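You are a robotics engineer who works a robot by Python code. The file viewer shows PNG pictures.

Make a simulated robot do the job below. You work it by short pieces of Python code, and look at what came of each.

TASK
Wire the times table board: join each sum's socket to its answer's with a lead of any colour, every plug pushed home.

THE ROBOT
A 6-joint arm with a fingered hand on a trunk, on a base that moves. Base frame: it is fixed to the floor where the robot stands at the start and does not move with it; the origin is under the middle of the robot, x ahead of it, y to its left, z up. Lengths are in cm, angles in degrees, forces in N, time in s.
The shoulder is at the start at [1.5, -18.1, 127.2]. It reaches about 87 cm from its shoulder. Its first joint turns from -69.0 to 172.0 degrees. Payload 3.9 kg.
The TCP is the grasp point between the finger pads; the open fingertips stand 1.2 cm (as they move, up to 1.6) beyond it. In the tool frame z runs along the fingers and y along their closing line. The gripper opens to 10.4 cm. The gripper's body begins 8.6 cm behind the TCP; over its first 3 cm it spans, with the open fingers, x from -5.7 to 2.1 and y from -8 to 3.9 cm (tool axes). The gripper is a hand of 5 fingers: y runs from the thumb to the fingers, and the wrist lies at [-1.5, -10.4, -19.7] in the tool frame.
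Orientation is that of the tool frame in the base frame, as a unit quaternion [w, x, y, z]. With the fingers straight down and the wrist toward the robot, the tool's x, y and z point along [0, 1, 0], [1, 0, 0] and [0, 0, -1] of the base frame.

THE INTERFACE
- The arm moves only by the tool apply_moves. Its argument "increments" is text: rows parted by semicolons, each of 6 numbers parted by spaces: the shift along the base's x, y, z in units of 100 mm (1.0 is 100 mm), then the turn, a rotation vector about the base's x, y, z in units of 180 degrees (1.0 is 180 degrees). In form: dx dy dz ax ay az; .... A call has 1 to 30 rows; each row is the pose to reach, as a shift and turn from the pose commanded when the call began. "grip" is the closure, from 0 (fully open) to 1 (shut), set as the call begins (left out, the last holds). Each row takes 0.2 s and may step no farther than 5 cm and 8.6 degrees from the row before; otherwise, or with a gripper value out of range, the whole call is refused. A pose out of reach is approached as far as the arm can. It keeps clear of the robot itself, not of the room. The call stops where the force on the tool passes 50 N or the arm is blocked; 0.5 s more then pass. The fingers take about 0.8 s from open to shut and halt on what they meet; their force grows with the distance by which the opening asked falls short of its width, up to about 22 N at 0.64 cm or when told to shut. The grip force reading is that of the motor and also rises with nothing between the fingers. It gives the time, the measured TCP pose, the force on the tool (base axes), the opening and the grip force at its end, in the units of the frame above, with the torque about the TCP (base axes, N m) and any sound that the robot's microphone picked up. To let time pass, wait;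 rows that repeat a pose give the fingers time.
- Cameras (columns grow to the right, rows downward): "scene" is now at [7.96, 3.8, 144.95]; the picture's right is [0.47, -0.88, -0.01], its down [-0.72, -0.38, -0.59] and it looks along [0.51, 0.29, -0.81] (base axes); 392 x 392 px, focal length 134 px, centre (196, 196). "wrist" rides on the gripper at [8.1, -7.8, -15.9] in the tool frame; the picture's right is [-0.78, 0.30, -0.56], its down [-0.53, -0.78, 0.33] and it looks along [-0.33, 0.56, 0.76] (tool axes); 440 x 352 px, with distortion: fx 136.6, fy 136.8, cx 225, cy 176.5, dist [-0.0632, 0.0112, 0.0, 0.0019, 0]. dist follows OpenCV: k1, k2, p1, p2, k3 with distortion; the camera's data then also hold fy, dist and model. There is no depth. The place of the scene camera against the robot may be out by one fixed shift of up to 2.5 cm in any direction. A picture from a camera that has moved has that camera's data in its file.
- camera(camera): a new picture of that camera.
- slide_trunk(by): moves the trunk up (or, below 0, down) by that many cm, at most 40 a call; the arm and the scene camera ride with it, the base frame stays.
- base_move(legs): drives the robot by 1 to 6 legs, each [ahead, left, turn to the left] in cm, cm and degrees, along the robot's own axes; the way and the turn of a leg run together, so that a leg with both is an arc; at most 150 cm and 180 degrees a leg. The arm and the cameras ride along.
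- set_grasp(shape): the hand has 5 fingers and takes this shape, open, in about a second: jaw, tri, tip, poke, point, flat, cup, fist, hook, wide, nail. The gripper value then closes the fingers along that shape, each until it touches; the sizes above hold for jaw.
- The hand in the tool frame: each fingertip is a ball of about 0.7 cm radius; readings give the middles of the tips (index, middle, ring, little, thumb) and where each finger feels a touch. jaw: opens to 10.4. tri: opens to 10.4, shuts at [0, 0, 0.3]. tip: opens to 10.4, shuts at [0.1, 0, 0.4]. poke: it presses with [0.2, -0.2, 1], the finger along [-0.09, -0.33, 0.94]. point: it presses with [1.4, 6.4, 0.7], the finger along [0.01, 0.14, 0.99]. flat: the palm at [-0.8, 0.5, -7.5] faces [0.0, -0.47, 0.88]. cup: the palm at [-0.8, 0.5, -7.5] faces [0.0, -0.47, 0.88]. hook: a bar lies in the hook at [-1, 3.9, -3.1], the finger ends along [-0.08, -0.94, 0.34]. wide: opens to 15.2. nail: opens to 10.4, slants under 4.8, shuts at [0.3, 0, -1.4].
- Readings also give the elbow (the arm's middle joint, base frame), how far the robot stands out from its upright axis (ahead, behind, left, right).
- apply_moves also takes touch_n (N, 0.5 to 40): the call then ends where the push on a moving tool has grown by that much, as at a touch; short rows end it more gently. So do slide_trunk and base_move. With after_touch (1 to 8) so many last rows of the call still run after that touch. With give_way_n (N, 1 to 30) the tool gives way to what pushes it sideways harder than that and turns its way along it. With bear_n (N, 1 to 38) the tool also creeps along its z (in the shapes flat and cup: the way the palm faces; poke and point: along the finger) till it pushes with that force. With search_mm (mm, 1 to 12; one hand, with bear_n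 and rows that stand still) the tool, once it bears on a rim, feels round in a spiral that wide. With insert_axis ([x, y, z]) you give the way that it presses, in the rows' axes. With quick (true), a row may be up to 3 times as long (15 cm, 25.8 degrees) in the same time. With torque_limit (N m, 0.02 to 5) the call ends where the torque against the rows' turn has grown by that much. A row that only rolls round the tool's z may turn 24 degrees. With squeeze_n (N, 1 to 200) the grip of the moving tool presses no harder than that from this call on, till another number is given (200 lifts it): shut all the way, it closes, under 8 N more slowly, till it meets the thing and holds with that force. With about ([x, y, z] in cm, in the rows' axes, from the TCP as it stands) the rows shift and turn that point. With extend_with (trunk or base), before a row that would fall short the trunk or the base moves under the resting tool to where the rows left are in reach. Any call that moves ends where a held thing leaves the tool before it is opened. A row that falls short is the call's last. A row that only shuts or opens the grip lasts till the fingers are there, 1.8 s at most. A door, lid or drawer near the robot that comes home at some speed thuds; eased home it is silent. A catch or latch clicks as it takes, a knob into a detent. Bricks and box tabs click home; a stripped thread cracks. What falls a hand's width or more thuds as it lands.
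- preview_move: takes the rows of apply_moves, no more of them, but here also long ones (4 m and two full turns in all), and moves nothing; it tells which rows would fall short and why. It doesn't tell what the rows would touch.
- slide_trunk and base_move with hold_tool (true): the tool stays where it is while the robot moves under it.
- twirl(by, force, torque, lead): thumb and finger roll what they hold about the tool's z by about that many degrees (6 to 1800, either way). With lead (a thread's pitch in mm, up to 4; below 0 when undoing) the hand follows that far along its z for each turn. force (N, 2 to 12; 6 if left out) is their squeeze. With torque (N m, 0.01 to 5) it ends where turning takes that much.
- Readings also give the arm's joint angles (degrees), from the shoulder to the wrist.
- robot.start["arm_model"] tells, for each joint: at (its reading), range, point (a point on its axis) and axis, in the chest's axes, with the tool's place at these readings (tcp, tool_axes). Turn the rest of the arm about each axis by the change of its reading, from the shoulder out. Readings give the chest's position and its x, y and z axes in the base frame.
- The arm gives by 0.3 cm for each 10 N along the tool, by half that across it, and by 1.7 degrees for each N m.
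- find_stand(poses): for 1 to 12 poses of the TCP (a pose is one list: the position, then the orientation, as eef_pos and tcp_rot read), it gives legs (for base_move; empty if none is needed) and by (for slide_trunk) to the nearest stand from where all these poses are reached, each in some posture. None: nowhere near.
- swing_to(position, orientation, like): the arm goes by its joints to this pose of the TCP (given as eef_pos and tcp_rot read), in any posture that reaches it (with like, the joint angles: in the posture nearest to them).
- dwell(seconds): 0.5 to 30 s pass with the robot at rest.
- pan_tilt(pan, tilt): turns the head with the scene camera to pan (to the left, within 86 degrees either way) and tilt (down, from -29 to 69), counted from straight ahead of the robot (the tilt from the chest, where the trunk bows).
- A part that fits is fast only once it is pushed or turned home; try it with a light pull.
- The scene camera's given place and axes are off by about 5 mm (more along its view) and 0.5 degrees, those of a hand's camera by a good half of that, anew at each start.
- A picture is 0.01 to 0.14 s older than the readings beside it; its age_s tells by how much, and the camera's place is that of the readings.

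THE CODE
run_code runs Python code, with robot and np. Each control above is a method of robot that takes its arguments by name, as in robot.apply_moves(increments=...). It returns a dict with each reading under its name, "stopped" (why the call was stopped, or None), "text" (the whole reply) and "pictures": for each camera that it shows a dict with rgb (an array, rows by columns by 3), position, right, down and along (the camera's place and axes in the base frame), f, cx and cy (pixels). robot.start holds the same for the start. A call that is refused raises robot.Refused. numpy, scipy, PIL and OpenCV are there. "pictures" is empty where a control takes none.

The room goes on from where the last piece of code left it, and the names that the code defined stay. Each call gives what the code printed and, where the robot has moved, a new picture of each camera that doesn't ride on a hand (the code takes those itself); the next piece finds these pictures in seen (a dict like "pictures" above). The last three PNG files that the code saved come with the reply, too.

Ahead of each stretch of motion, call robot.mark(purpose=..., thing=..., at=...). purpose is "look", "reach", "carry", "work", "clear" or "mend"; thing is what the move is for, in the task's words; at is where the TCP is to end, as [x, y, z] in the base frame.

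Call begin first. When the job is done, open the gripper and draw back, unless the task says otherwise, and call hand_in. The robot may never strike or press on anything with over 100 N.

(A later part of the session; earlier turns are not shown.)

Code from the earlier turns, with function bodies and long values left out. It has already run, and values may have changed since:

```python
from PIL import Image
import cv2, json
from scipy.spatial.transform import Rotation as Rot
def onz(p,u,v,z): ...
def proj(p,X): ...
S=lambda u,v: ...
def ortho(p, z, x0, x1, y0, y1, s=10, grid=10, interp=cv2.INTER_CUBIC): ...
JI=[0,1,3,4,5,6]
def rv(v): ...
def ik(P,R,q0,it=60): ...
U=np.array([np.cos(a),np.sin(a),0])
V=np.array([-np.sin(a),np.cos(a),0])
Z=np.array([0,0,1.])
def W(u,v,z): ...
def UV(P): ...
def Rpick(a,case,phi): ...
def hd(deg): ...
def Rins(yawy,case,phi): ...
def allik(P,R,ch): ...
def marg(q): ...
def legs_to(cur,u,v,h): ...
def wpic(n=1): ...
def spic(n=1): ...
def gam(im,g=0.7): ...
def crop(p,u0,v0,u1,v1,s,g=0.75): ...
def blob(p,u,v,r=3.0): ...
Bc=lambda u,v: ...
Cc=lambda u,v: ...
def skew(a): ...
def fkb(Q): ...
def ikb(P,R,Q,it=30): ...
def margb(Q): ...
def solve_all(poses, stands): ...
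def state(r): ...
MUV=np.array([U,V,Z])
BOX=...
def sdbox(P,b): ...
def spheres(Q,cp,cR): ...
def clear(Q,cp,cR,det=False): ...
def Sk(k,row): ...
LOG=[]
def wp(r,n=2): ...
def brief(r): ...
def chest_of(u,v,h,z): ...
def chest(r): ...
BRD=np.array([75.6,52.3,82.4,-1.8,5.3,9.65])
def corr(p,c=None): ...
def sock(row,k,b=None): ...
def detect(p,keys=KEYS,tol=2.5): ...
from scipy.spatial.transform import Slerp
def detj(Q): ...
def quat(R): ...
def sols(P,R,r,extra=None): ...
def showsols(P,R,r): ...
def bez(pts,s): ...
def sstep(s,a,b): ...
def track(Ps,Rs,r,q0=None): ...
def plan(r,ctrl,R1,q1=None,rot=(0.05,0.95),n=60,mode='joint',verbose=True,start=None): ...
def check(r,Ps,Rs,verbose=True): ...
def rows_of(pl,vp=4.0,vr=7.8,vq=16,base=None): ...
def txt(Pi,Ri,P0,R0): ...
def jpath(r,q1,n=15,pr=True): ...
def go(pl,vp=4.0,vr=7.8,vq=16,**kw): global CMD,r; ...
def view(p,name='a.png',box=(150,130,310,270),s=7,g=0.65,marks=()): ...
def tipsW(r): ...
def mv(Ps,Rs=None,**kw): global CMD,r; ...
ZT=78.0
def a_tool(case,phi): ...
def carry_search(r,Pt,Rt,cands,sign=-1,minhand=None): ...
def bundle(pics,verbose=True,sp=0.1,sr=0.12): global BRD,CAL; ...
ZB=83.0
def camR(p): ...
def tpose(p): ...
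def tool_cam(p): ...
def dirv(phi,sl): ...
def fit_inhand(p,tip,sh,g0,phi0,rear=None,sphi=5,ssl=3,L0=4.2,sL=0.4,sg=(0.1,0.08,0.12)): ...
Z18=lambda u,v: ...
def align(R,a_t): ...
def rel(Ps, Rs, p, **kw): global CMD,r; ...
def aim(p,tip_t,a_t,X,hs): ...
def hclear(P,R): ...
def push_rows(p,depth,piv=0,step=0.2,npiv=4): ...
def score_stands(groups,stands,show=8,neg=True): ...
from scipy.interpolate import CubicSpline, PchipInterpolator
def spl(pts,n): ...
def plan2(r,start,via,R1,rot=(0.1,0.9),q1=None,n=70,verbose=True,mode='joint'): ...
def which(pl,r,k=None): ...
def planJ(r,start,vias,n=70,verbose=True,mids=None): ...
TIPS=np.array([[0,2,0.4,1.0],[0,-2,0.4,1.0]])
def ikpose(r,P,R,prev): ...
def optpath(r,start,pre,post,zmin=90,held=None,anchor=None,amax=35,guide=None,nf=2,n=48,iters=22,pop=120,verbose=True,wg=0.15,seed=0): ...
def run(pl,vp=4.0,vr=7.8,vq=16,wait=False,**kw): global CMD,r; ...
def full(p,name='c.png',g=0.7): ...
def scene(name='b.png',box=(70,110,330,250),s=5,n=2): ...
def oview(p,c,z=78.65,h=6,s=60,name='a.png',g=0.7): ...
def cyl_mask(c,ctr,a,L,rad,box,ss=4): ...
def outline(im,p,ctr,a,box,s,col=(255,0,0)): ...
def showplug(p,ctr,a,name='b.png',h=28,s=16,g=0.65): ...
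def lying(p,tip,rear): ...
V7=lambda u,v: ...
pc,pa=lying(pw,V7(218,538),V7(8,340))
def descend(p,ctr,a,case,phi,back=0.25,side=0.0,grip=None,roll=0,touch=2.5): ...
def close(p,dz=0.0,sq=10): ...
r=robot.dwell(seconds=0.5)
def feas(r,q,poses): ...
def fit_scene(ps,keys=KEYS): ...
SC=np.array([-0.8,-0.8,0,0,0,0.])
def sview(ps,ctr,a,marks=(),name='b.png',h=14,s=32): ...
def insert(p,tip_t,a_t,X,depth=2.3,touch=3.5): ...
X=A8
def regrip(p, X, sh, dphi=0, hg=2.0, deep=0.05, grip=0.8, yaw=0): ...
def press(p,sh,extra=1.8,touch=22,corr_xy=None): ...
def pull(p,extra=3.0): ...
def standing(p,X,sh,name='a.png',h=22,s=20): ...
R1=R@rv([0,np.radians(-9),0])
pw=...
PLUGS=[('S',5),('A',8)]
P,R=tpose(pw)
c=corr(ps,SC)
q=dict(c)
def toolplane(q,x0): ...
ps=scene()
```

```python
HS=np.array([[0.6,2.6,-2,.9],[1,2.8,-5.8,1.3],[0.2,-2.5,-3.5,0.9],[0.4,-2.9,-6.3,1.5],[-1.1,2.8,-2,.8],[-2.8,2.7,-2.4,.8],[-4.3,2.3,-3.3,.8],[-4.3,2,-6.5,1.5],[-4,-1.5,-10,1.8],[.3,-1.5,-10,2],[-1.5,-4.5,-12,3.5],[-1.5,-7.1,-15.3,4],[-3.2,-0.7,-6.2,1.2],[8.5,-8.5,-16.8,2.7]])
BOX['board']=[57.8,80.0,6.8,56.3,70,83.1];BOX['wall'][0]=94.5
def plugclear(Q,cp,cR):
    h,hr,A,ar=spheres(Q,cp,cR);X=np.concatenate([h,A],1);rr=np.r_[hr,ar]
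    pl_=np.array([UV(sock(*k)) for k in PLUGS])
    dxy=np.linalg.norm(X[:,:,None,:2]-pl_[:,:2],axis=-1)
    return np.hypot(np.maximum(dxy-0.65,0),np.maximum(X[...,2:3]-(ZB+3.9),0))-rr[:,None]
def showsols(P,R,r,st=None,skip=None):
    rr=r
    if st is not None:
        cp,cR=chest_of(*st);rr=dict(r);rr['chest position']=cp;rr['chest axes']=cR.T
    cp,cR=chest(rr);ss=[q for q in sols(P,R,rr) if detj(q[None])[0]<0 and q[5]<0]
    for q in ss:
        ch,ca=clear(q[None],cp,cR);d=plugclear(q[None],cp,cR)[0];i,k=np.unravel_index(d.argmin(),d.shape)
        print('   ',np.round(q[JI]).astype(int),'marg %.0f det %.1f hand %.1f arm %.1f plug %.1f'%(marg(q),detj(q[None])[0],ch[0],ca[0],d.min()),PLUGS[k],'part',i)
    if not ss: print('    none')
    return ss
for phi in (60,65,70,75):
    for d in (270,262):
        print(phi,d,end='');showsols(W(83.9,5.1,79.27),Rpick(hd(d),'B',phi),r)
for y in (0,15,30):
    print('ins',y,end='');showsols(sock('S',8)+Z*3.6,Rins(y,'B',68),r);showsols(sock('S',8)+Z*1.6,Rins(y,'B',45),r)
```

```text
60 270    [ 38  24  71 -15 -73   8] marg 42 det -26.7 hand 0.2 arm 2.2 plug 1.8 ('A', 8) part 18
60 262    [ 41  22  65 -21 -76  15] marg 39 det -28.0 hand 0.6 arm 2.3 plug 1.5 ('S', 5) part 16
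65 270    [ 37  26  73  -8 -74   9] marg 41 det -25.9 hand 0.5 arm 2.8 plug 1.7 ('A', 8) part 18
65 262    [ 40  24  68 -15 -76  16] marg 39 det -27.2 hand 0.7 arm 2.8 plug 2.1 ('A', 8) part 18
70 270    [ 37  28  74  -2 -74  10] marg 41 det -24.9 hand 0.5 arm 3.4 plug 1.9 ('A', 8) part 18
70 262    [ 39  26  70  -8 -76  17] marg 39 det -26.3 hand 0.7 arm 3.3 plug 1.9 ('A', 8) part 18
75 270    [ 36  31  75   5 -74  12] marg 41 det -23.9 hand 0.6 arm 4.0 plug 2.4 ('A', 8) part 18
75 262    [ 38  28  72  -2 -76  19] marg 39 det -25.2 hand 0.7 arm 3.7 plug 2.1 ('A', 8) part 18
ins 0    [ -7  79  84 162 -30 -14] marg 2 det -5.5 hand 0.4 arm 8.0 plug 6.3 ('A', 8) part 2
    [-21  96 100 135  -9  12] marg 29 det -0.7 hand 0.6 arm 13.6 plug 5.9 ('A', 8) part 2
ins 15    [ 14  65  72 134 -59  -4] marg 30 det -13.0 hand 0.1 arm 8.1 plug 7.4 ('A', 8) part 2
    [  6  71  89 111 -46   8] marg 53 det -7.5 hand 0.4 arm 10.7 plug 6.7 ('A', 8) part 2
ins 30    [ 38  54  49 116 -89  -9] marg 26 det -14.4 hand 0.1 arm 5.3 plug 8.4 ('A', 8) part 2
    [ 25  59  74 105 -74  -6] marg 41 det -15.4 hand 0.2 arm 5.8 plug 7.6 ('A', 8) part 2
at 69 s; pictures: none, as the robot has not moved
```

```python
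def arch(k1,k2,n=15):
    A,B=UV(sock(*k1)),UV(sock(*k2));s=np.linalg.norm(A-B);t=np.linspace(0.12,np.pi-0.12,n);h=17.8-0.012*s*s
    return np.c_[((A+B)/2)[None,:2]+np.outer(-np.cos(t),(B-A)[:2]/2),A[2]+3.9+h*np.sin(t)]
CORDS=[arch(('S',5),('A',8))]
def optpath(r,start,pre,post,zmin=88,held=None,anchor=None,amax=35,guide=None,nf=2,n=48,iters=24,pop=120,verbose=True,wg=0.15,seed=0,wc=0.25,cords=None):
    cp,cR=chest(r);rg=np.random.default_rng(seed)
    Qa=[ik(cR.T@(start[0]-cp),cR.T@start[1],r['joint angles'])[0]]
    for P,R in pre: Qa.append(ikpose(r,P,R,Qa[-1]))
    Qb=[]
    for P,R in post: Qb.append(ikpose(r,P,R,(Qa+Qb)[-1]))
    F0=np.array([Qa[-1]+(Qb[0]-Qa[-1])*(i+1)/(nf+1) for i in range(nf)])
    Qs=np.vstack([Qa,F0,Qb]);pk=fkb(Qs)[0]
    d=np.r_[0,np.cumsum((np.linalg.norm(np.diff(pk,axis=0),axis=1)+0.25*np.abs(np.diff(Qs,axis=0)).max(1)+0.5)**0.8)];d/=d[-1]
    ia,ib=len(Qa)-1,len(Qa)+nf
    def paths(F,n):
        K=np.repeat(Qs[None],len(F),0);K[:,ia+1:ib]=F
        return PchipInterpolator(d,K,axis=1)(np.linspace(0,1,n))
    s=np.linspace(0,1,n);free=(s>d[ia])&(s<d[ib]);wf=np.clip(np.minimum(s-d[ia],d[ib]-s)/0.15,0,1)
    hs=np.vstack([HS,TIPS]+([np.r_[held,0.5]] if held is not None else []))
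    plugs=np.array([UV(sock(*k)) for k in PLUGS]);CP=np.vstack(CORDS if cords is None else cords).astype(np.float32)
    pos=lambda x:np.maximum(x,0)
    ar=np.array([4.8,4.8,4.8,4.3,4.3,4.5,5,6.5,6.5]);rr=np.r_[hs[:,3],ar]
    def cost(F,info=False):
        Q=paths(F,n);m=len(F);Qf=Q.reshape(-1,7);p,Rr,pts,axs=fkb(Qf)
        J=np.concatenate([np.cross(axs,p[:,None]-pts),20*axs],2);dt=np.linalg.det(J).reshape(m,n)/1e7
        f=lambda X:(X@cR.T+cp)@MUV.T
        h=f(p[:,None]+np.einsum('nij,kj->nki',Rr,hs[:,:3]))
        wr=pts[:,4];a6=axs[:,4];fa=wr-6.05*a6;a5=axs[:,3];el=pts[:,2];sh=pts[:,1]
        A=f(np.stack([wr+2*a6,wr-3*a6,wr-8.5*a6]+[fa-a5*t for t in (6,12,18,24)]+[el,el*.7+sh*.3],1))
        dh=np.min([sdbox(h,b)-hs[:,3] for b in BOX.values()],0).min(1).reshape(m,n);da=np.min([sdbox(A,b)-ar for b in BOX.values()],0).min(1).reshape(m,n)
        X=np.concatenate([h,A],1)
        dxy=np.linalg.norm(X[:,:,None,:2]-plugs[:,:2],axis=-1).min(2)
        dp=(np.hypot(pos(dxy-0.65),pos(X[...,2]-(ZB+4)))-rr).min(1).reshape(m,n)
        Xf=X.reshape(-1,3).astype(np.float32)
        dc=(np.sqrt(pos(((Xf**2).sum(1)[:,None]-2*Xf@CP.T+(CP**2).sum(1)).min(1))).reshape(m*n,-1)-rr).min(1).reshape(m,n)
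        pw_=f(p).reshape(m,n,3);low=(h[...,2]-hs[:,3]).min(1).reshape(m,n)
        over=(sdbox(pw_*[1,1,0]+[0,0,75],BOX['board'])<4)
        if info: return dp[0],dc[0]
        c=(pos(4.5-da)**2*3+pos(3.5-dh)**2*3*wf+pos(3.5-dp)**2*(0.5+wf)+pos(2.5-dc)**2*wc+pos(dt+7)**2*1.0+pos(14-margb(Qf).reshape(m,n))**2*0.3+pos(np.where(over,zmin,min(zmin,ZT+5))-low)**2*0.6*wf).mean(1)*10
        st=np.linalg.norm(np.diff(pw_,axis=1),axis=2);c+=st.sum(1)*0.25+np.linalg.norm(np.diff(Q,axis=1),axis=2).sum(1)*0.04
        c+=(np.linalg.norm(np.diff(pw_,2,axis=1),axis=2)**2).sum(1)*0.8
        if anchor is not None: c+=(pos(np.linalg.norm(pw_-anchor,axis=2)-amax)**2).mean(1)*20
        if guide is not None:
            for g in guide: c+=wg*(np.linalg.norm(pw_[:,free]-np.array(g),axis=2).min(1))**2
        return c
    mu=F0[:,JI].ravel();C=np.eye(len(mu))*14**2;best=(cost(F0[None])[0],F0)
    for it in range(iters):
        Xs=rg.multivariate_normal(mu,C,pop);F=np.repeat(F0[None],pop,0);F[:,:,JI]=Xs.reshape(pop,nf,6)
        c=cost(F);o=np.argsort(c)[:pop//6]
        if c[o[0]]<best[0]: best=(c[o[0]],F[o[0]])
        D=Xs[o]-mu;C=0.45*C+0.55*D.T@D/len(o)+0.02*np.eye(len(mu));mu=Xs[o].mean(0)
    Q=paths(best[1][None],90)[0];p,Rr=fkb(Q)[:2]
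    Ps=p@cR.T+cp;Rs=cR@Rr;Ps[0],Rs[0]=start;Ps[-1],Rs[-1]=post[-1]
    ch,ca=clear(Q,cp,cR);dt=detj(Q);dp,dc=cost(best[1][None],True)
    pl=dict(P=Ps,R=Rs,Q=Q,ch=ch,ca=ca,det=dt,start=start,cost=best[0],r=r)
    pl['ok']=bool(margb(Q).min()>4 and dt.max()<-2.5 and ca.min()>1.9)
    if verbose:
        print('ok',pl['ok'],'cost %.1f marg %.0f det %.1f..%.1f hand %.1f arm %.1f rows %d end'%(best[0],margb(Q).min(),dt.min(),dt.max(),ch.min(),ca.min(),len(rows_of(pl)[0])),np.round(Q[-1][JI]));which(pl,r)
        print('   ',' '.join('(%.0f %.0f %.1f)'%tuple(UV(p)) for p in Ps[::7]))
        print('    plugs',np.round(dp[::4],1),'\n    cords',np.round(dc[::4],1))
    return pl
def back(P,R,d=3,up=1.5):
    hb=-R[:,2].copy();hb[2]=0;hb/=np.linalg.norm(hb);return (P+hb*d+Z*up,R)
P,R=tpose(pw)
Rt=Rpick(hd(265),'B',62);Pt=W(84.2,4.8,83)
pl=optpath(r,(P,R),[back(P,R,3.5,1.5)],[(W(85,0,85),Rt),(Pt,Rt)])
Pi,Ri=rows_of(pl);print(robot.preview_move(increments=txt(Pi,Ri,P,R))['text'])
c=corr(ps,SC);im=crop(ps,170,110,270,200,10).copy()
for u,v in proj(c,CORDS[0]@MUV): cv2.circle(im,(int((u-170+.5)*10),int((v-110+.5)*10)),3,(255,0,0),-1)
Image.fromarray(im).save('a.png')
```

```text
ok False cost 54.4 marg 27 det -27.3..-6.3 hand 0.0 arm 1.8 rows 20 end [ 42.  25.  71. -15. -79.  10.]
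    hand board 0.0 step 0 part 6
    hand wall 5.0 step 76 part 1
    arm board 4.2 step 89 part 6
    arm cab 1.8 step 78 part 0
    (64 11 84.6) (66 9 85.7) (69 8 87.2) (72 7 89.1) (75 5 90.6) (77 3 90.4) (80 -0 87.9) (83 -2 86.0) (85 -2 85.2) (86 -4 84.5) (86 -5 84.8) (85 -1 85.3) (85 3 84.0)
    plugs [ 0.5  0.9  3.3  6.9 10.7 14.1 15.4  9.2  5.7  6.1  5.1  4. ] 
    cords [ 2.5  3.1  4.2  7.3 11.  14.7 10.8  6.4  3.3  2.1 -0.  -2.1]
every row is in reach
fingertips at the last pose, as now bent (base frame): [[80.8, 26.4, 83.3], [80.1, 28.1, 89.2], [80.0, 27.0, 90.5], [80.0, 26.1, 91.5], [80.0, 26.1, 83.4]]
at 69 s; pictures: scene, a.png
```

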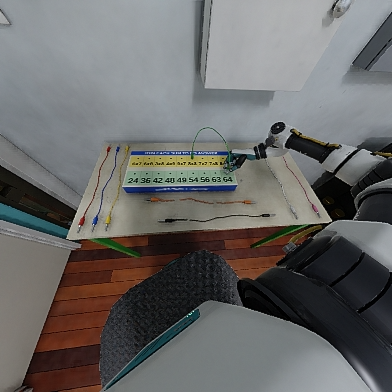

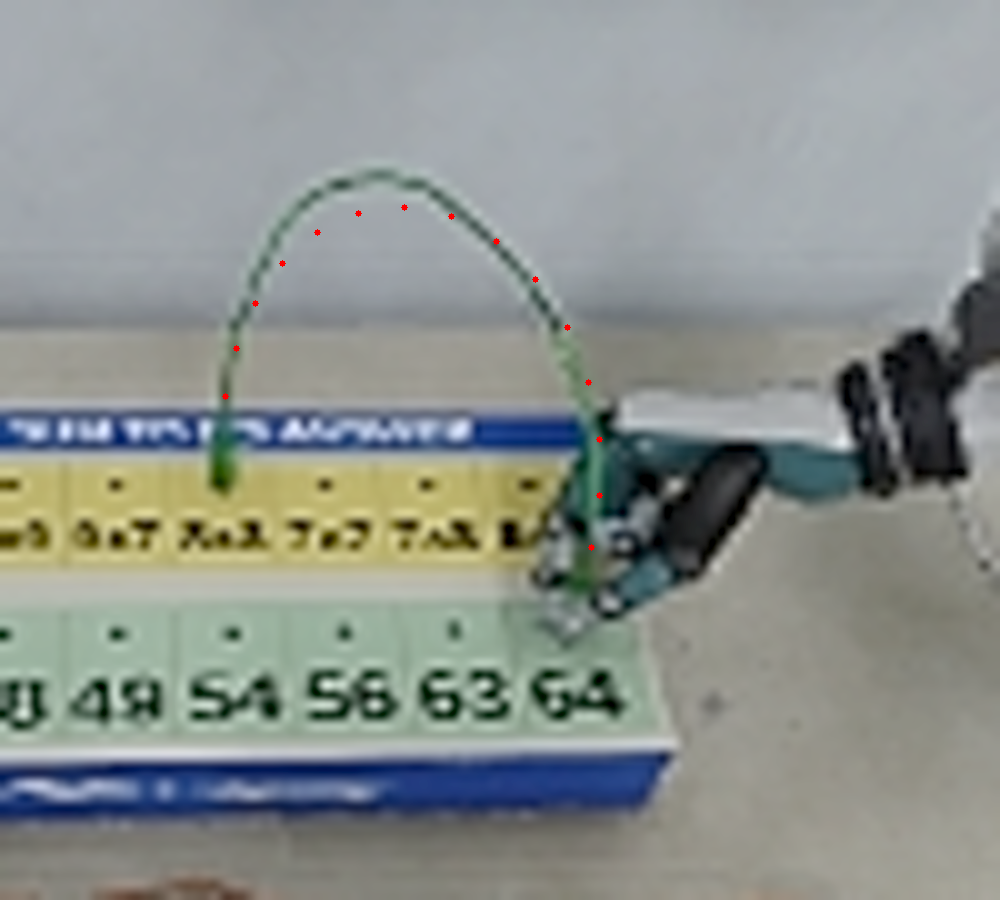

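```python
Pt=W(84.3,4.6,82.2)
pl=optpath(r,(P,R),[back(P,R,3.5,1.5)],[(W(84,0,82.8),Rt),(Pt,Rt)])
if pl['ok'] and pl['ca'].min()>3:
    robot.mark(purpose='reach',thing='purple lead, first plug',at=W(83.9,5.1,79.3).tolist())
    run(pl,wait=True,grip=0.77)
    pw=wp(r);showplug(pw,pc,pa,name='a.png',h=40,s=11);ps=scene();full(pw)
```

```text
ok True cost 32.1 marg 27 det -27.2..-6.3 hand 0.0 arm 4.0 rows 16 end [ 42.  25.  70. -15. -78.  10.]
    hand table 4.8 step 89 part 0
    hand board 0.0 step 0 part 6
    arm board 4.0 step 89 part 6
    arm cab 4.2 step 79 part 0
    (64 11 84.6) (66 9 85.6) (68 8 87.1) (69 6 88.6) (70 5 89.6) (71 4 89.9) (73 2 88.2) (76 1 85.9) (79 0 85.3) (82 -2 84.8) (83 -4 83.8) (84 -1 83.0) (84 2 82.6)
    plugs [ 0.5  1.   3.1  5.1  7.   8.9 11.1 13.9 10.7  8.4  4.   2.8] 
    cords [ 2.5  3.2  4.1  5.5  7.3  9.3 11.9  7.8  4.6  2.  -0.5 -1.8]
t 74.8 stop None UV [84.83  4.29 82.66] F [ 0.08  0.29 -0.6 ] T [-0.01  0.01  0.03] w 2.5 gf 0.1 q [42.7, 24.7, 0.0, 69.9, -14.9, -78.6, 9.2]
   > joints allow a turn about the tool's z of: [70.0, -70.0]
rows 17 err [ 0.53 -0.31  0.46] [-0.45  0.01  0.28]
at 75 s; pictures: scene, a.png, b.png, c.png
```

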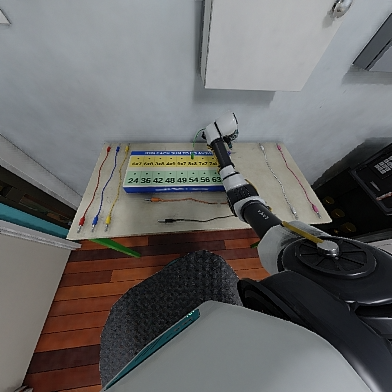

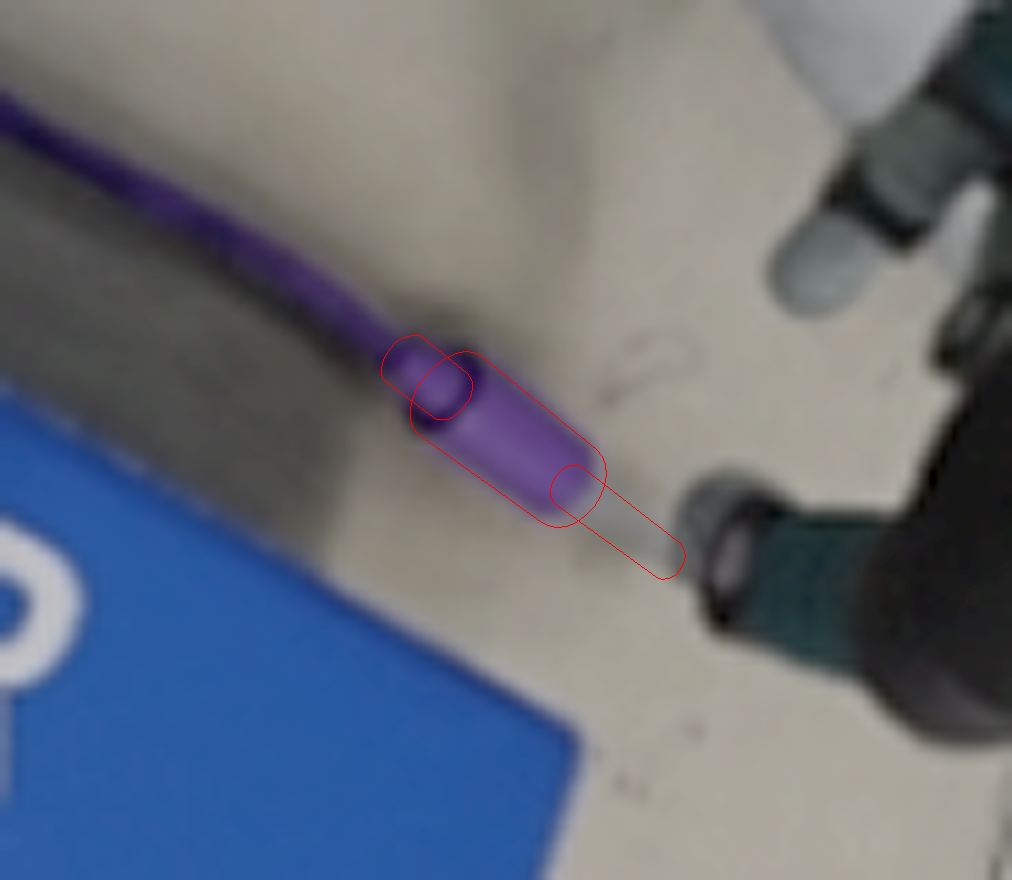

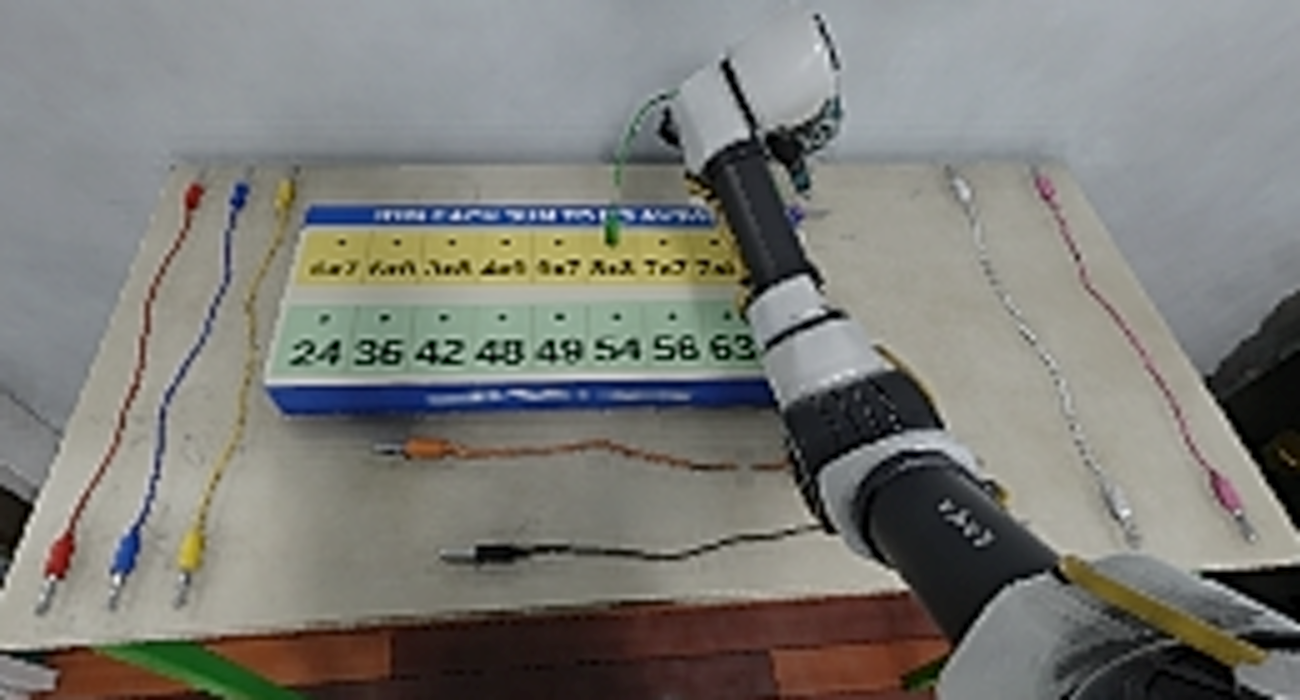

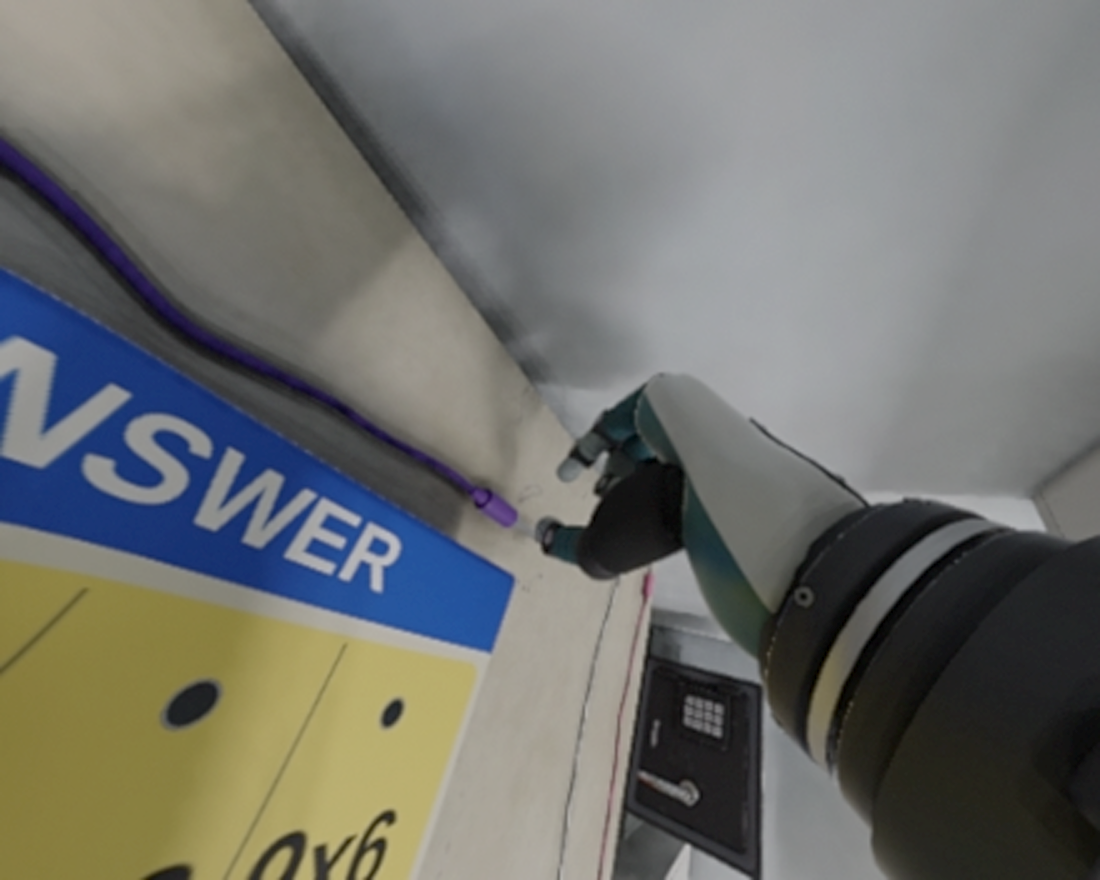

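```python
def addobs(p,man,sc=2.5):
    o=p.get('obs') or {}
    for k,(u,v) in man.items():
        u,v=(u+.5)/sc-.5,(v+.5)/sc-.5;c=corr(p);X=sock(*k);rad=max(np.linalg.norm(proj(c,X+0.36*e)[0]-proj(c,X)[0]) for e in (U,V))
        b=blob(p,u,v,rad*1.3+1.8)
        if b is not None: o[k]=b[:2];print(k,np.round(b[:2],1),np.round(proj(c,X)[0],1))
    p['obs']=o
addobs(pw,{('S',7):(191,703),('S',8):(392,712)});bundle(LOG)
c=corr(pw);print('corner',UV(onz(c,514/2.5-.3,577/2.5-.3,BRD[2])))
showplug(pw,pc+V*0.1,pa,name='b.png',h=26,s=16)
Pt,Rt=descend(pw,pc+V*0.1,hd(267),'B',62,back=0.2,side=0.2)
pw=wp(r);print(UV(tpose(pw)[0]));showplug(pw,pc+V*0.1,pa,name='a.png',h=34,s=13)
```

```text
('S', 7) [ 76.2 281.2] [ 70.5 288.5]
('S', 8) [156.5 284.8] [153.8 290.5]
CAL [-0.05  0.26 -0.4  -0.28 -0.11 -0.42] BRD [75.26, 52.138, 83.135, -1.446, 5.193, 9.493] rms px 0.08845336353762029 sd [0.09 0.08 0.09 0.1  0.08 0.1  0.1  0.14 0.11 0.12 0.02 0.03]
[[ 0.1  -0.01 -0.05  0.02  0.05  0.07]
 [ 0.04 -0.03 -0.01  0.07 -0.02 -0.05]
 [-0.06 -0.06  0.02  0.01 -0.09 -0.  ]
 [-0.   -0.01  0.03  0.04 -0.08 -0.06]
 [-0.02  0.04 -0.03  0.04  0.07 -0.03]
 [ 0.02 -0.01  0.03  0.01  0.02 -0.05]
 [-0.08  0.12 -0.02 -0.41  0.03  0.08]]
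corner [79.68  6.88 83.14]
hand clearance 0.44 3 target [83.89  5.16 79.27]
t 77.0 stop stopped in row 8: the force on the tool changed by as much as was asked; the commanded pose now lies on the row's line, as far along as the tool got UV [83.9   5.02 80.38] F [ 1.62 -0.12  0.7 ] T [-0.01  0.05 -0.02] w 2.27 gf 0.0 q [39.1, 24.2, 0.0, 72.0, -14.3, -76.9, 10.3]
   > touch: [-, -, -, -, [0.22, -4.16, -3.09]]
   > joints allow a turn about the tool's z of: [70.0, -80.0]
   > stopped in row 8: the force on the tool changed by as much as was asked; the commanded pose now lies on the row's line, as far along as the tool got
[83.72  4.99 80.45]
at 77 s; pictures: scene, b.png, a.png
```

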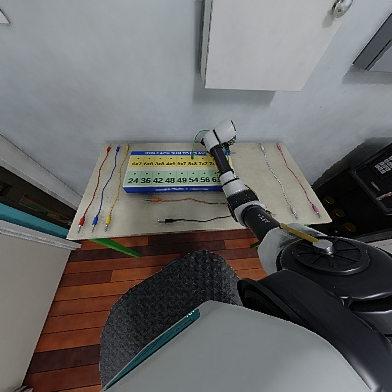

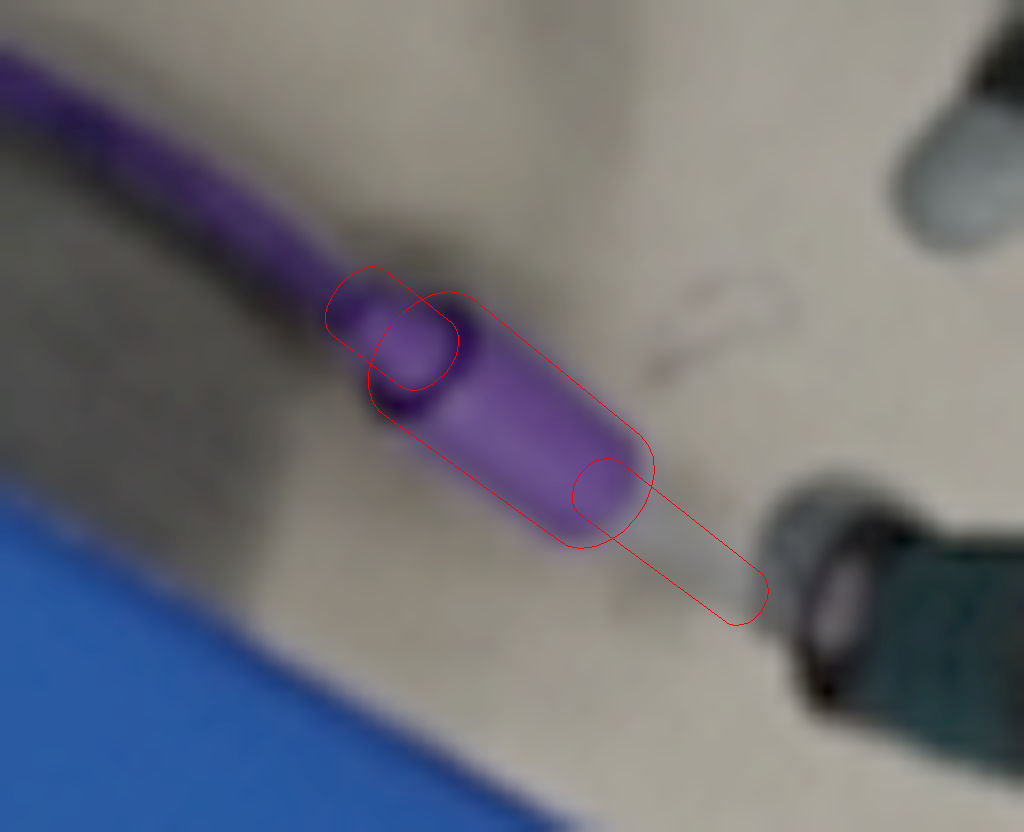

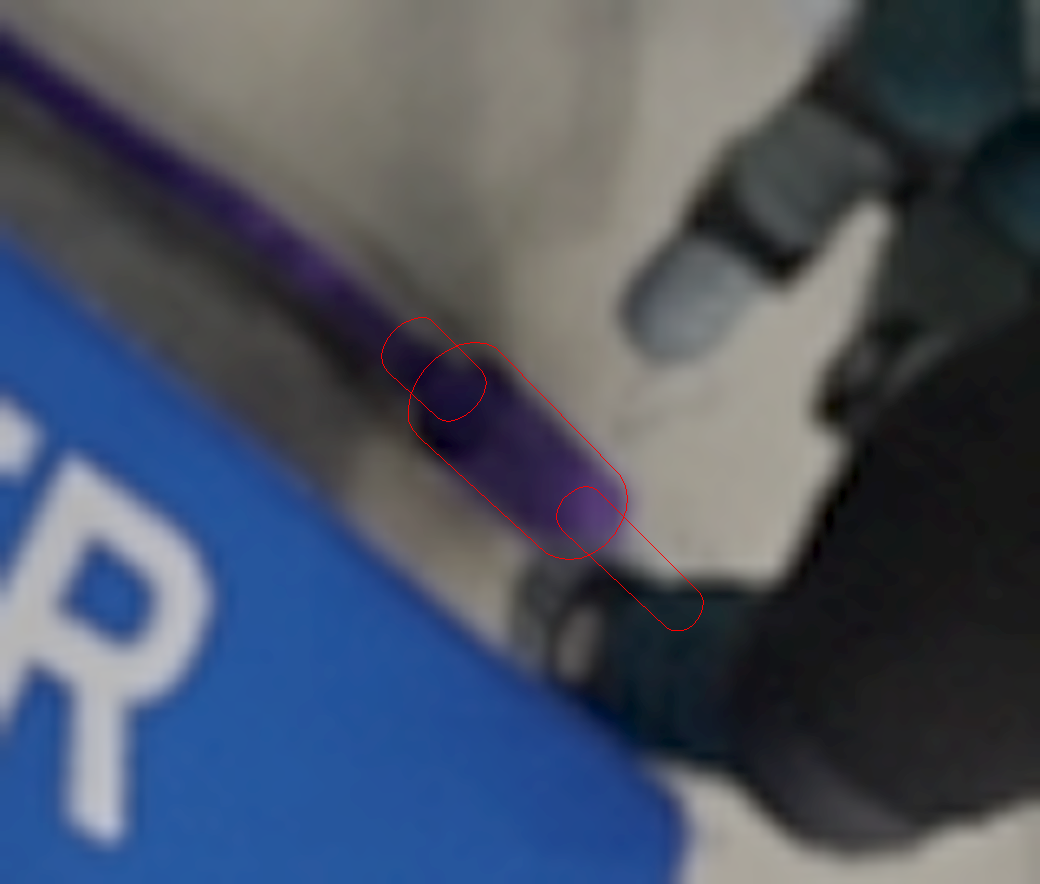

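```python
P,R=tpose(pw)
Rt=rv(hd(262)*np.radians(-4))@Rpick(hd(262),'B',63);Pt=W(84.25,4.85,79.3);print(UV(Rt[:,2]))
sl=Slerp([0,1],Rot.from_matrix([R,Rt]))
Pm=Pt.copy();Pm[2]=P[2]
Ps=[(P+Pm)/2,Pm-Z*0.1]+[Pt+Z*h for h in (0.75,0.5,0.3,0.15,0,-0.15,-0.3,-0.45)];Rs=[sl(.5).as_matrix()]+[Rt]*9
rel(Ps,Rs,pw,touch_n=3)
pw=wp(r);print(UV(tpose(pw)[0]));showplug(pw,pc+V*0.1,pa,name='a.png',h=34,s=13)
```

```text
[-0.12 -0.44 -0.89]
t 79.4 stop stopped in row 9: the force on the tool changed by as much as was asked; the commanded pose now lies on the row's line, as far along as the tool got UV [84.48  4.86 79.38] F [-0.4  -0.72  0.2 ] T [-0.05 -0.02  0.03] w 2.26 gf 0.0 q [44.4, 22.9, 0.0, 62.9, -15.9, -77.8, 12.4]
   > touch: [[0.25, 2.16, 1.19], -, -, -, -]
   > joints allow a turn about the tool's z of: [60.0, -70.0]
   > stopped in row 9: the force on the tool changed by as much as was asked; the commanded pose now lies on the row's line, as far along as the tool got
[84.47  4.92 79.42]
at 79 s; pictures: scene, a.png
```

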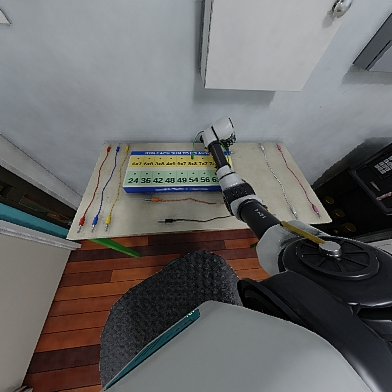

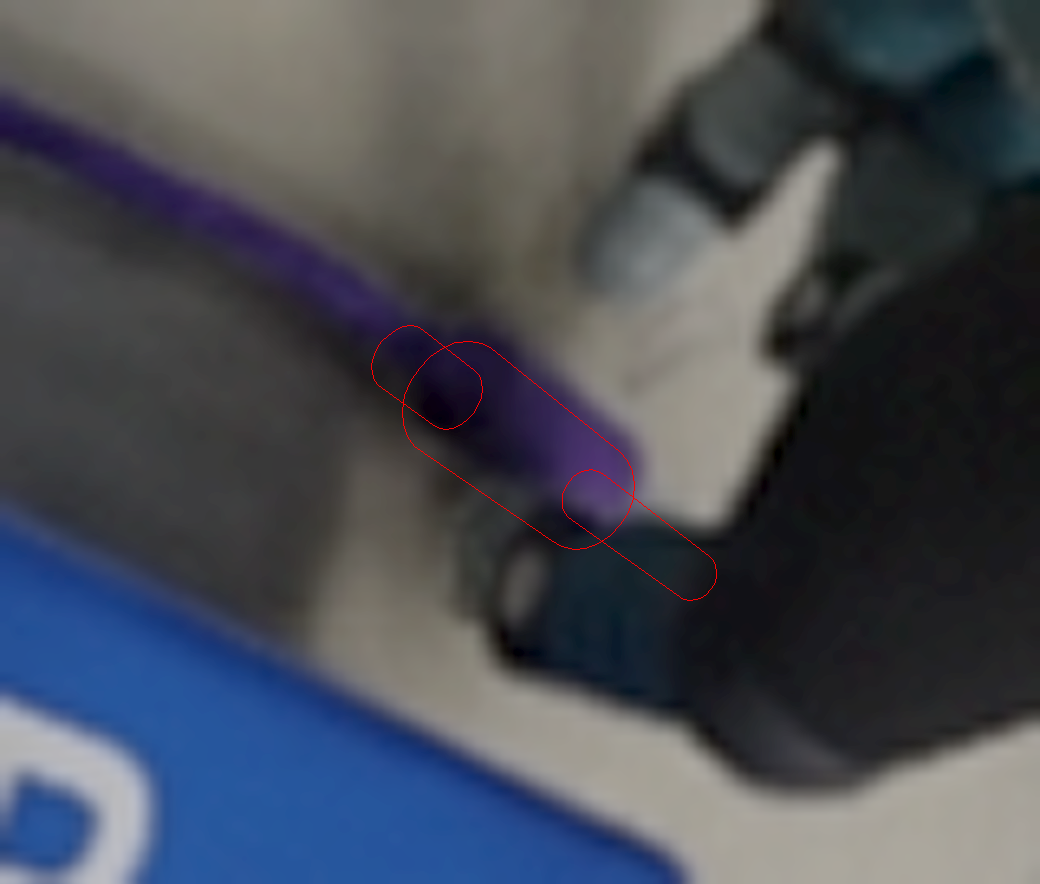

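```python
P,R=tpose(pw);R1=Rpick(hd(264),'B',63);P1=W(84.4,4.92,79.22)
rel([P1],[R1],pw,touch_n=3)
pw=wp(r,1);P,R=tpose(pw);print(UV(P))
def close(p,sq=10):
    P,R=tpose(p);rel([P],[R],p,grip=1.0,squeeze_n=sq);print(r['fingertips']);return wp(r,3)
pw=close(pw)
P,R=tpose(pw);print(UV(P))
showplug(pw,W(84.4,4.74,78.65),hd(270),name='a.png',h=26,s=17)
```

```text
t 80.0 stop None UV [84.36  4.72 79.23] F [0.2  0.36 1.5 ] T [-0.02  0.04  0.  ] w 2.26 gf 0.0 q [40.5, 23.5, 0.0, 67.6, -15.8, -75.3, 13.3]
   > touch: [-, -, -, -, [0.31, -2.34, 1.24]]
   > joints allow a turn about the tool's z of: [70.0, -70.0]
[84.3   4.81 79.33]
t 81.0 stop None UV [84.48  4.69 79.34] F [1.82 0.24 3.1 ] T [ 0.01 -0.02  0.  ] w 0.6 gf 10.0 q [40.6, 23.5, 0.0, 67.5, -15.8, -75.2, 13.4]
   > mean force: [0.08, 0.14, 3.1]
   > touch: [[0.05, 0.96, 0.79], -, -, -, [0.13, -0.57, 0.47]]
   > joints allow a turn about the tool's z of: [70.0, -70.0]
[[0.1, 1.29, 0.49], [-0.77, -0.35, -4.82], [-2.48, -0.79, -5.59], [-3.68, -0.8, -6.19], [0.0, -1.3, 0.39]]
[84.39  4.74 79.35]
at 81 s; pictures: scene, a.png
```

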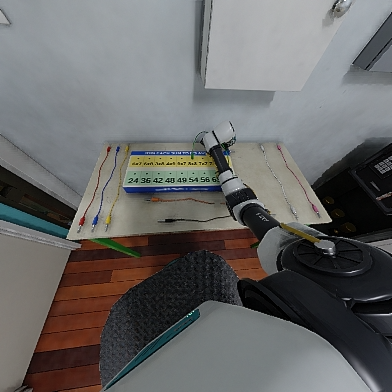

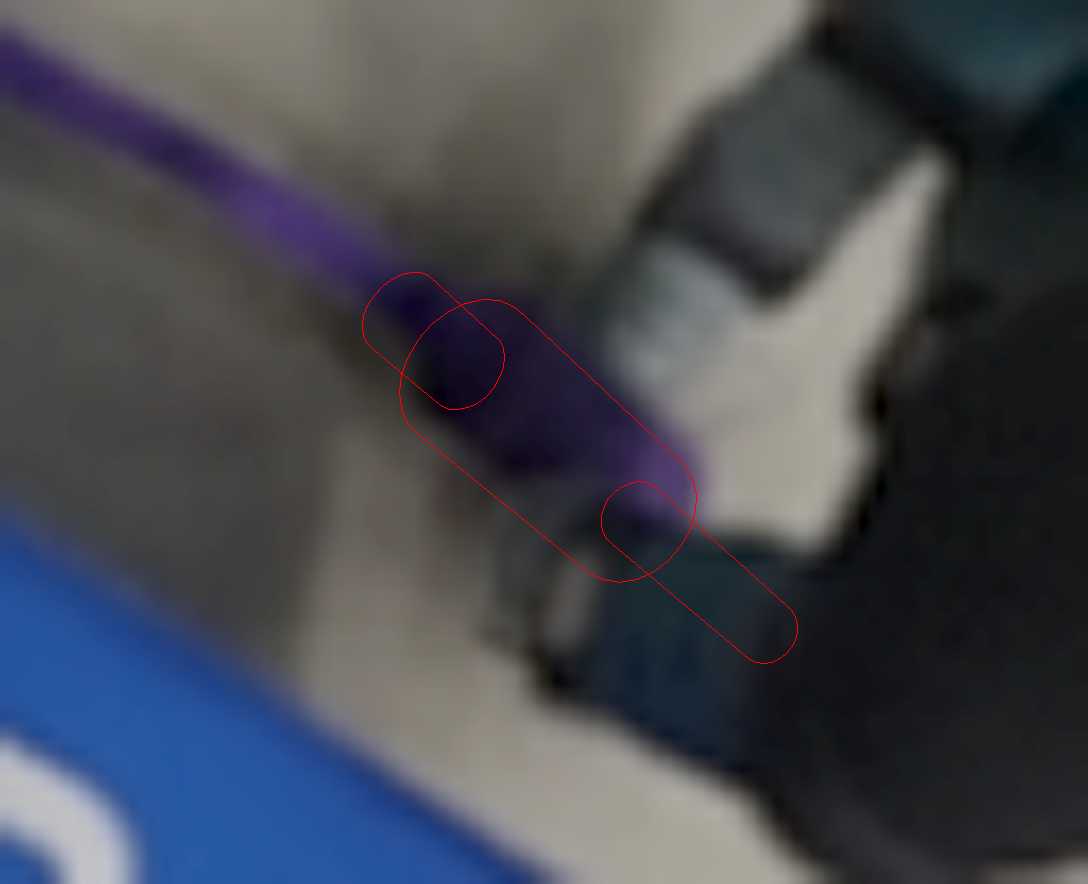

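```python
HS[2]=[0.2,-2.9,-3.2,1.0];HS[3]=[0.4,-2.9,-6.3,1.6]
S6=sock('S',6);P,R=tpose(pw)
for y in (10,20,30): print(y,end='');showsols(S6+Z*3.2,Rins(y,'B',62),r);showsols(S6+Z*1.6,Rins(y,'B',42),r)
Rt=Rins(20,'B',62);Pt=S6+Z*6.0-Rt[:,2]*0.5
Rm=Rpick(hd(275),'B',115)
pl=optpath(r,(P,R),[(P+W(1.5,-0.5,1.6),R),(W(87.5,3,82),Rm)],[(Pt+W(3,-4,1),Rt),(Pt,Rt)],zmin=85,held=np.array([-3.7,0,2.5]),guide=[(85,8,86)])
```

```text
10    [ 11  57  96 102 -41  24] marg 48 det -9.6 hand 0.2 arm 7.0 plug 4.3 ('A', 8) part 10
    [ 13  52 104  70 -53  38] marg 40 det -11.4 hand 0.4 arm 9.7 plug 4.6 ('S', 5) part 0
20    [ 21  53  85 107 -58  12] marg 57 det -15.4 hand 0.2 arm 7.3 plug 4.9 ('S', 5) part 0
    [ 20  51  96  81 -61  21] marg 48 det -14.5 hand 0.4 arm 9.6 plug 4.2 ('S', 5) part 0
30    [ 32  48  73 106 -75   3] marg 40 det -19.8 hand 0.2 arm 6.1 plug 4.4 ('S', 5) part 0
    [ 28  47  87  86 -72   8] marg 43 det -18.3 hand 0.4 arm 7.7 plug 3.8 ('S', 5) part 0
ok False cost 54.3 marg 40 det -27.0..-8.1 hand 0.2 arm 1.6 rows 24 end [ 21.  56.  87. 109. -58.  15.]
    hand table 0.2 step 22 part 0
    hand board 0.7 step 0 part 2
    hand wall 2.6 step 34 part 1
    hand cab 4.5 step 78 part 13
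    arm board 2.7 step 0 part 5
    arm cab 1.6 step 33 part 2
    (84 5 79.4) (86 4 80.9) (86 2 79.3) (86 1 77.6) (87 2 79.1) (88 4 84.1) (86 7 87.1) (85 11 89.3) (83 14 91.7) (81 15 92.4) (79 16 91.1) (78 17 90.4) (76 18 89.8)
    plugs [ 1.9  2.8  2.9  6.  11.3 15.3 13.8 13.2 11.7  9.9  8.5  6.7] 
    cords [ 0.1 -1.1 -3.6  2.6  9.1 13.9 12.5 11.1 11.1  9.5  8.7  7. ]
at 81 s; pictures: none, as the robot has not moved
```

```python
pl=optpath(r,(P,R),[(P+W(2.2,-1.2,1.6),R)],[(Pt+W(3,-4,0.7),Rt),(Pt,Rt)],zmin=85,held=np.array([-3.7,0,2.5]),guide=[(88,0,82.5),(86,6,86)],wg=0.6,nf=3,iters=35,pop=150)
tp=(pl['P']+pl['R']@np.array([-3.7,0,2.5]))@MUV.T;ad=(pl['R']@dirv(-63,0))@MUV.T
print(np.c_[pl['P']@MUV.T,tp[:,2],ad][::5])
```

```text
ok True cost 33.2 marg 40 det -27.0..-11.2 hand 0.7 arm 2.7 rows 18 end [ 21.  56.  87. 109. -58.  15.]
    hand table 2.0 step 0 part 0
    hand board 0.7 step 0 part 2
    hand wall 3.2 step 12 part 1
    hand cab 4.5 step 70 part 13
    arm board 2.7 step 0 part 5
    arm cab 4.3 step 60 part 1
    (84 5 79.4) (86 4 80.8) (88 1 82.4) (87 1 85.3) (87 4 85.5) (86 6 86.5) (84 9 88.3) (83 11 90.5) (81 13 92.3) (79 15 92.2) (78 16 90.9) (78 17 90.1) (76 18 89.6)
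    plugs [ 1.9  2.9  3.8  9.6 11.5 13.3 15.  13.6 12.  10.   8.5  6.9] 
    cords [ 0.1 -1.4 -0.1  2.6  5.1  7.1  9.4 11.4 10.6  9.6  8.8  7.2]
[[84.39  4.74 79.35 78.81 -0.11 -0.99  0.  ]
 [86.03  4.03 80.46 79.89 -0.12 -0.99 -0.  ]
 [86.96  2.76 81.32 80.76 -0.07 -1.   -0.  ]
 [87.66  0.61 82.83 81.95  0.09 -0.99 -0.07]
 [87.55  0.97 85.03 83.77  0.3  -0.94 -0.16]
 [86.92  2.54 85.48 83.67  0.4  -0.87 -0.29]
 [86.34  4.38 85.71 83.21  0.42 -0.78 -0.46]
 [85.68  6.37 86.54 83.4   0.4  -0.68 -0.62]
 [84.9   8.17 87.74 84.14  0.37 -0.56 -0.74]
 [83.72  9.91 89.23 85.26  0.32 -0.45 -0.83]
 [82.23 11.57 90.83 86.62  0.27 -0.34 -0.9 ]
 [80.79 12.97 92.15 87.82  0.22 -0.26 -0.94]
 [79.72 14.04 92.55 88.15  0.18 -0.2  -0.96]
 [78.82 15.02 91.89 87.44  0.12 -0.13 -0.98]
 [78.1  15.92 90.88 86.43  0.05 -0.06 -1.  ]
 [77.67 16.5  90.16 85.71  0.01 -0.02 -1.  ]
 [77.4  16.91 89.96 85.52  0.   -0.02 -1.  ]
 [76.17 18.66 89.55 85.11  0.   -0.02 -1.  ]]
at 81 s; pictures: none, as the robot has not moved
```

```python
robot.mark(purpose='carry',thing='purple lead, first plug to socket 7x7',at=(S6+Z*3.2).tolist())
run(pl,vp=3);print(r['fingertips'])
pw=wp(r,4);full(pw)
def touchg(r):
    t=[l for l in r['text'].split('\n') if l.startswith('touch')]
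    if not t: return None
    v=eval(t[0][6:].replace('-,','None,').replace('-]','None]'))
    return None if v[0] is None or v[4] is None else (np.array(v[0])+v[4])/2
g=touchg(r);print(g);at=dirv(-63,0);P,R=tpose(pw)
ctr=P+R@(g-at*0.25);a=R@at
showplug(pw,ctr,a,name='a.png',h=22,s=20);ps=spic(3);sview(ps,ctr,a,[S6])
```

```text
t 85.7 stop None UV [74.64 20.56 89.17] F [-0.77  0.21  0.4 ] T [0.   0.01 0.01] w 0.73 gf 4.7 q [21.6, 55.8, 0.0, 88.0, 108.3, -58.0, 15.7]
   > touch: [[0.07, 0.68, 0.64], -, -, -, [0.25, -0.5, 0.49]]
   > joints allow a turn about the tool's z of: [80.0, -60.0]
rows 19 err [ 0.01 -0.01 -0.2 ] [0.51 0.11 0.43]
[[0.12, 1.24, 0.43], [-0.86, -0.25, -5.79], [-2.48, -0.52, -6.34], [-3.67, -0.57, -6.89], [-0.07, -1.25, 0.33]]
[0.16 0.09 0.56]
at 86 s; pictures: scene, c.png, a.png, b.png
```

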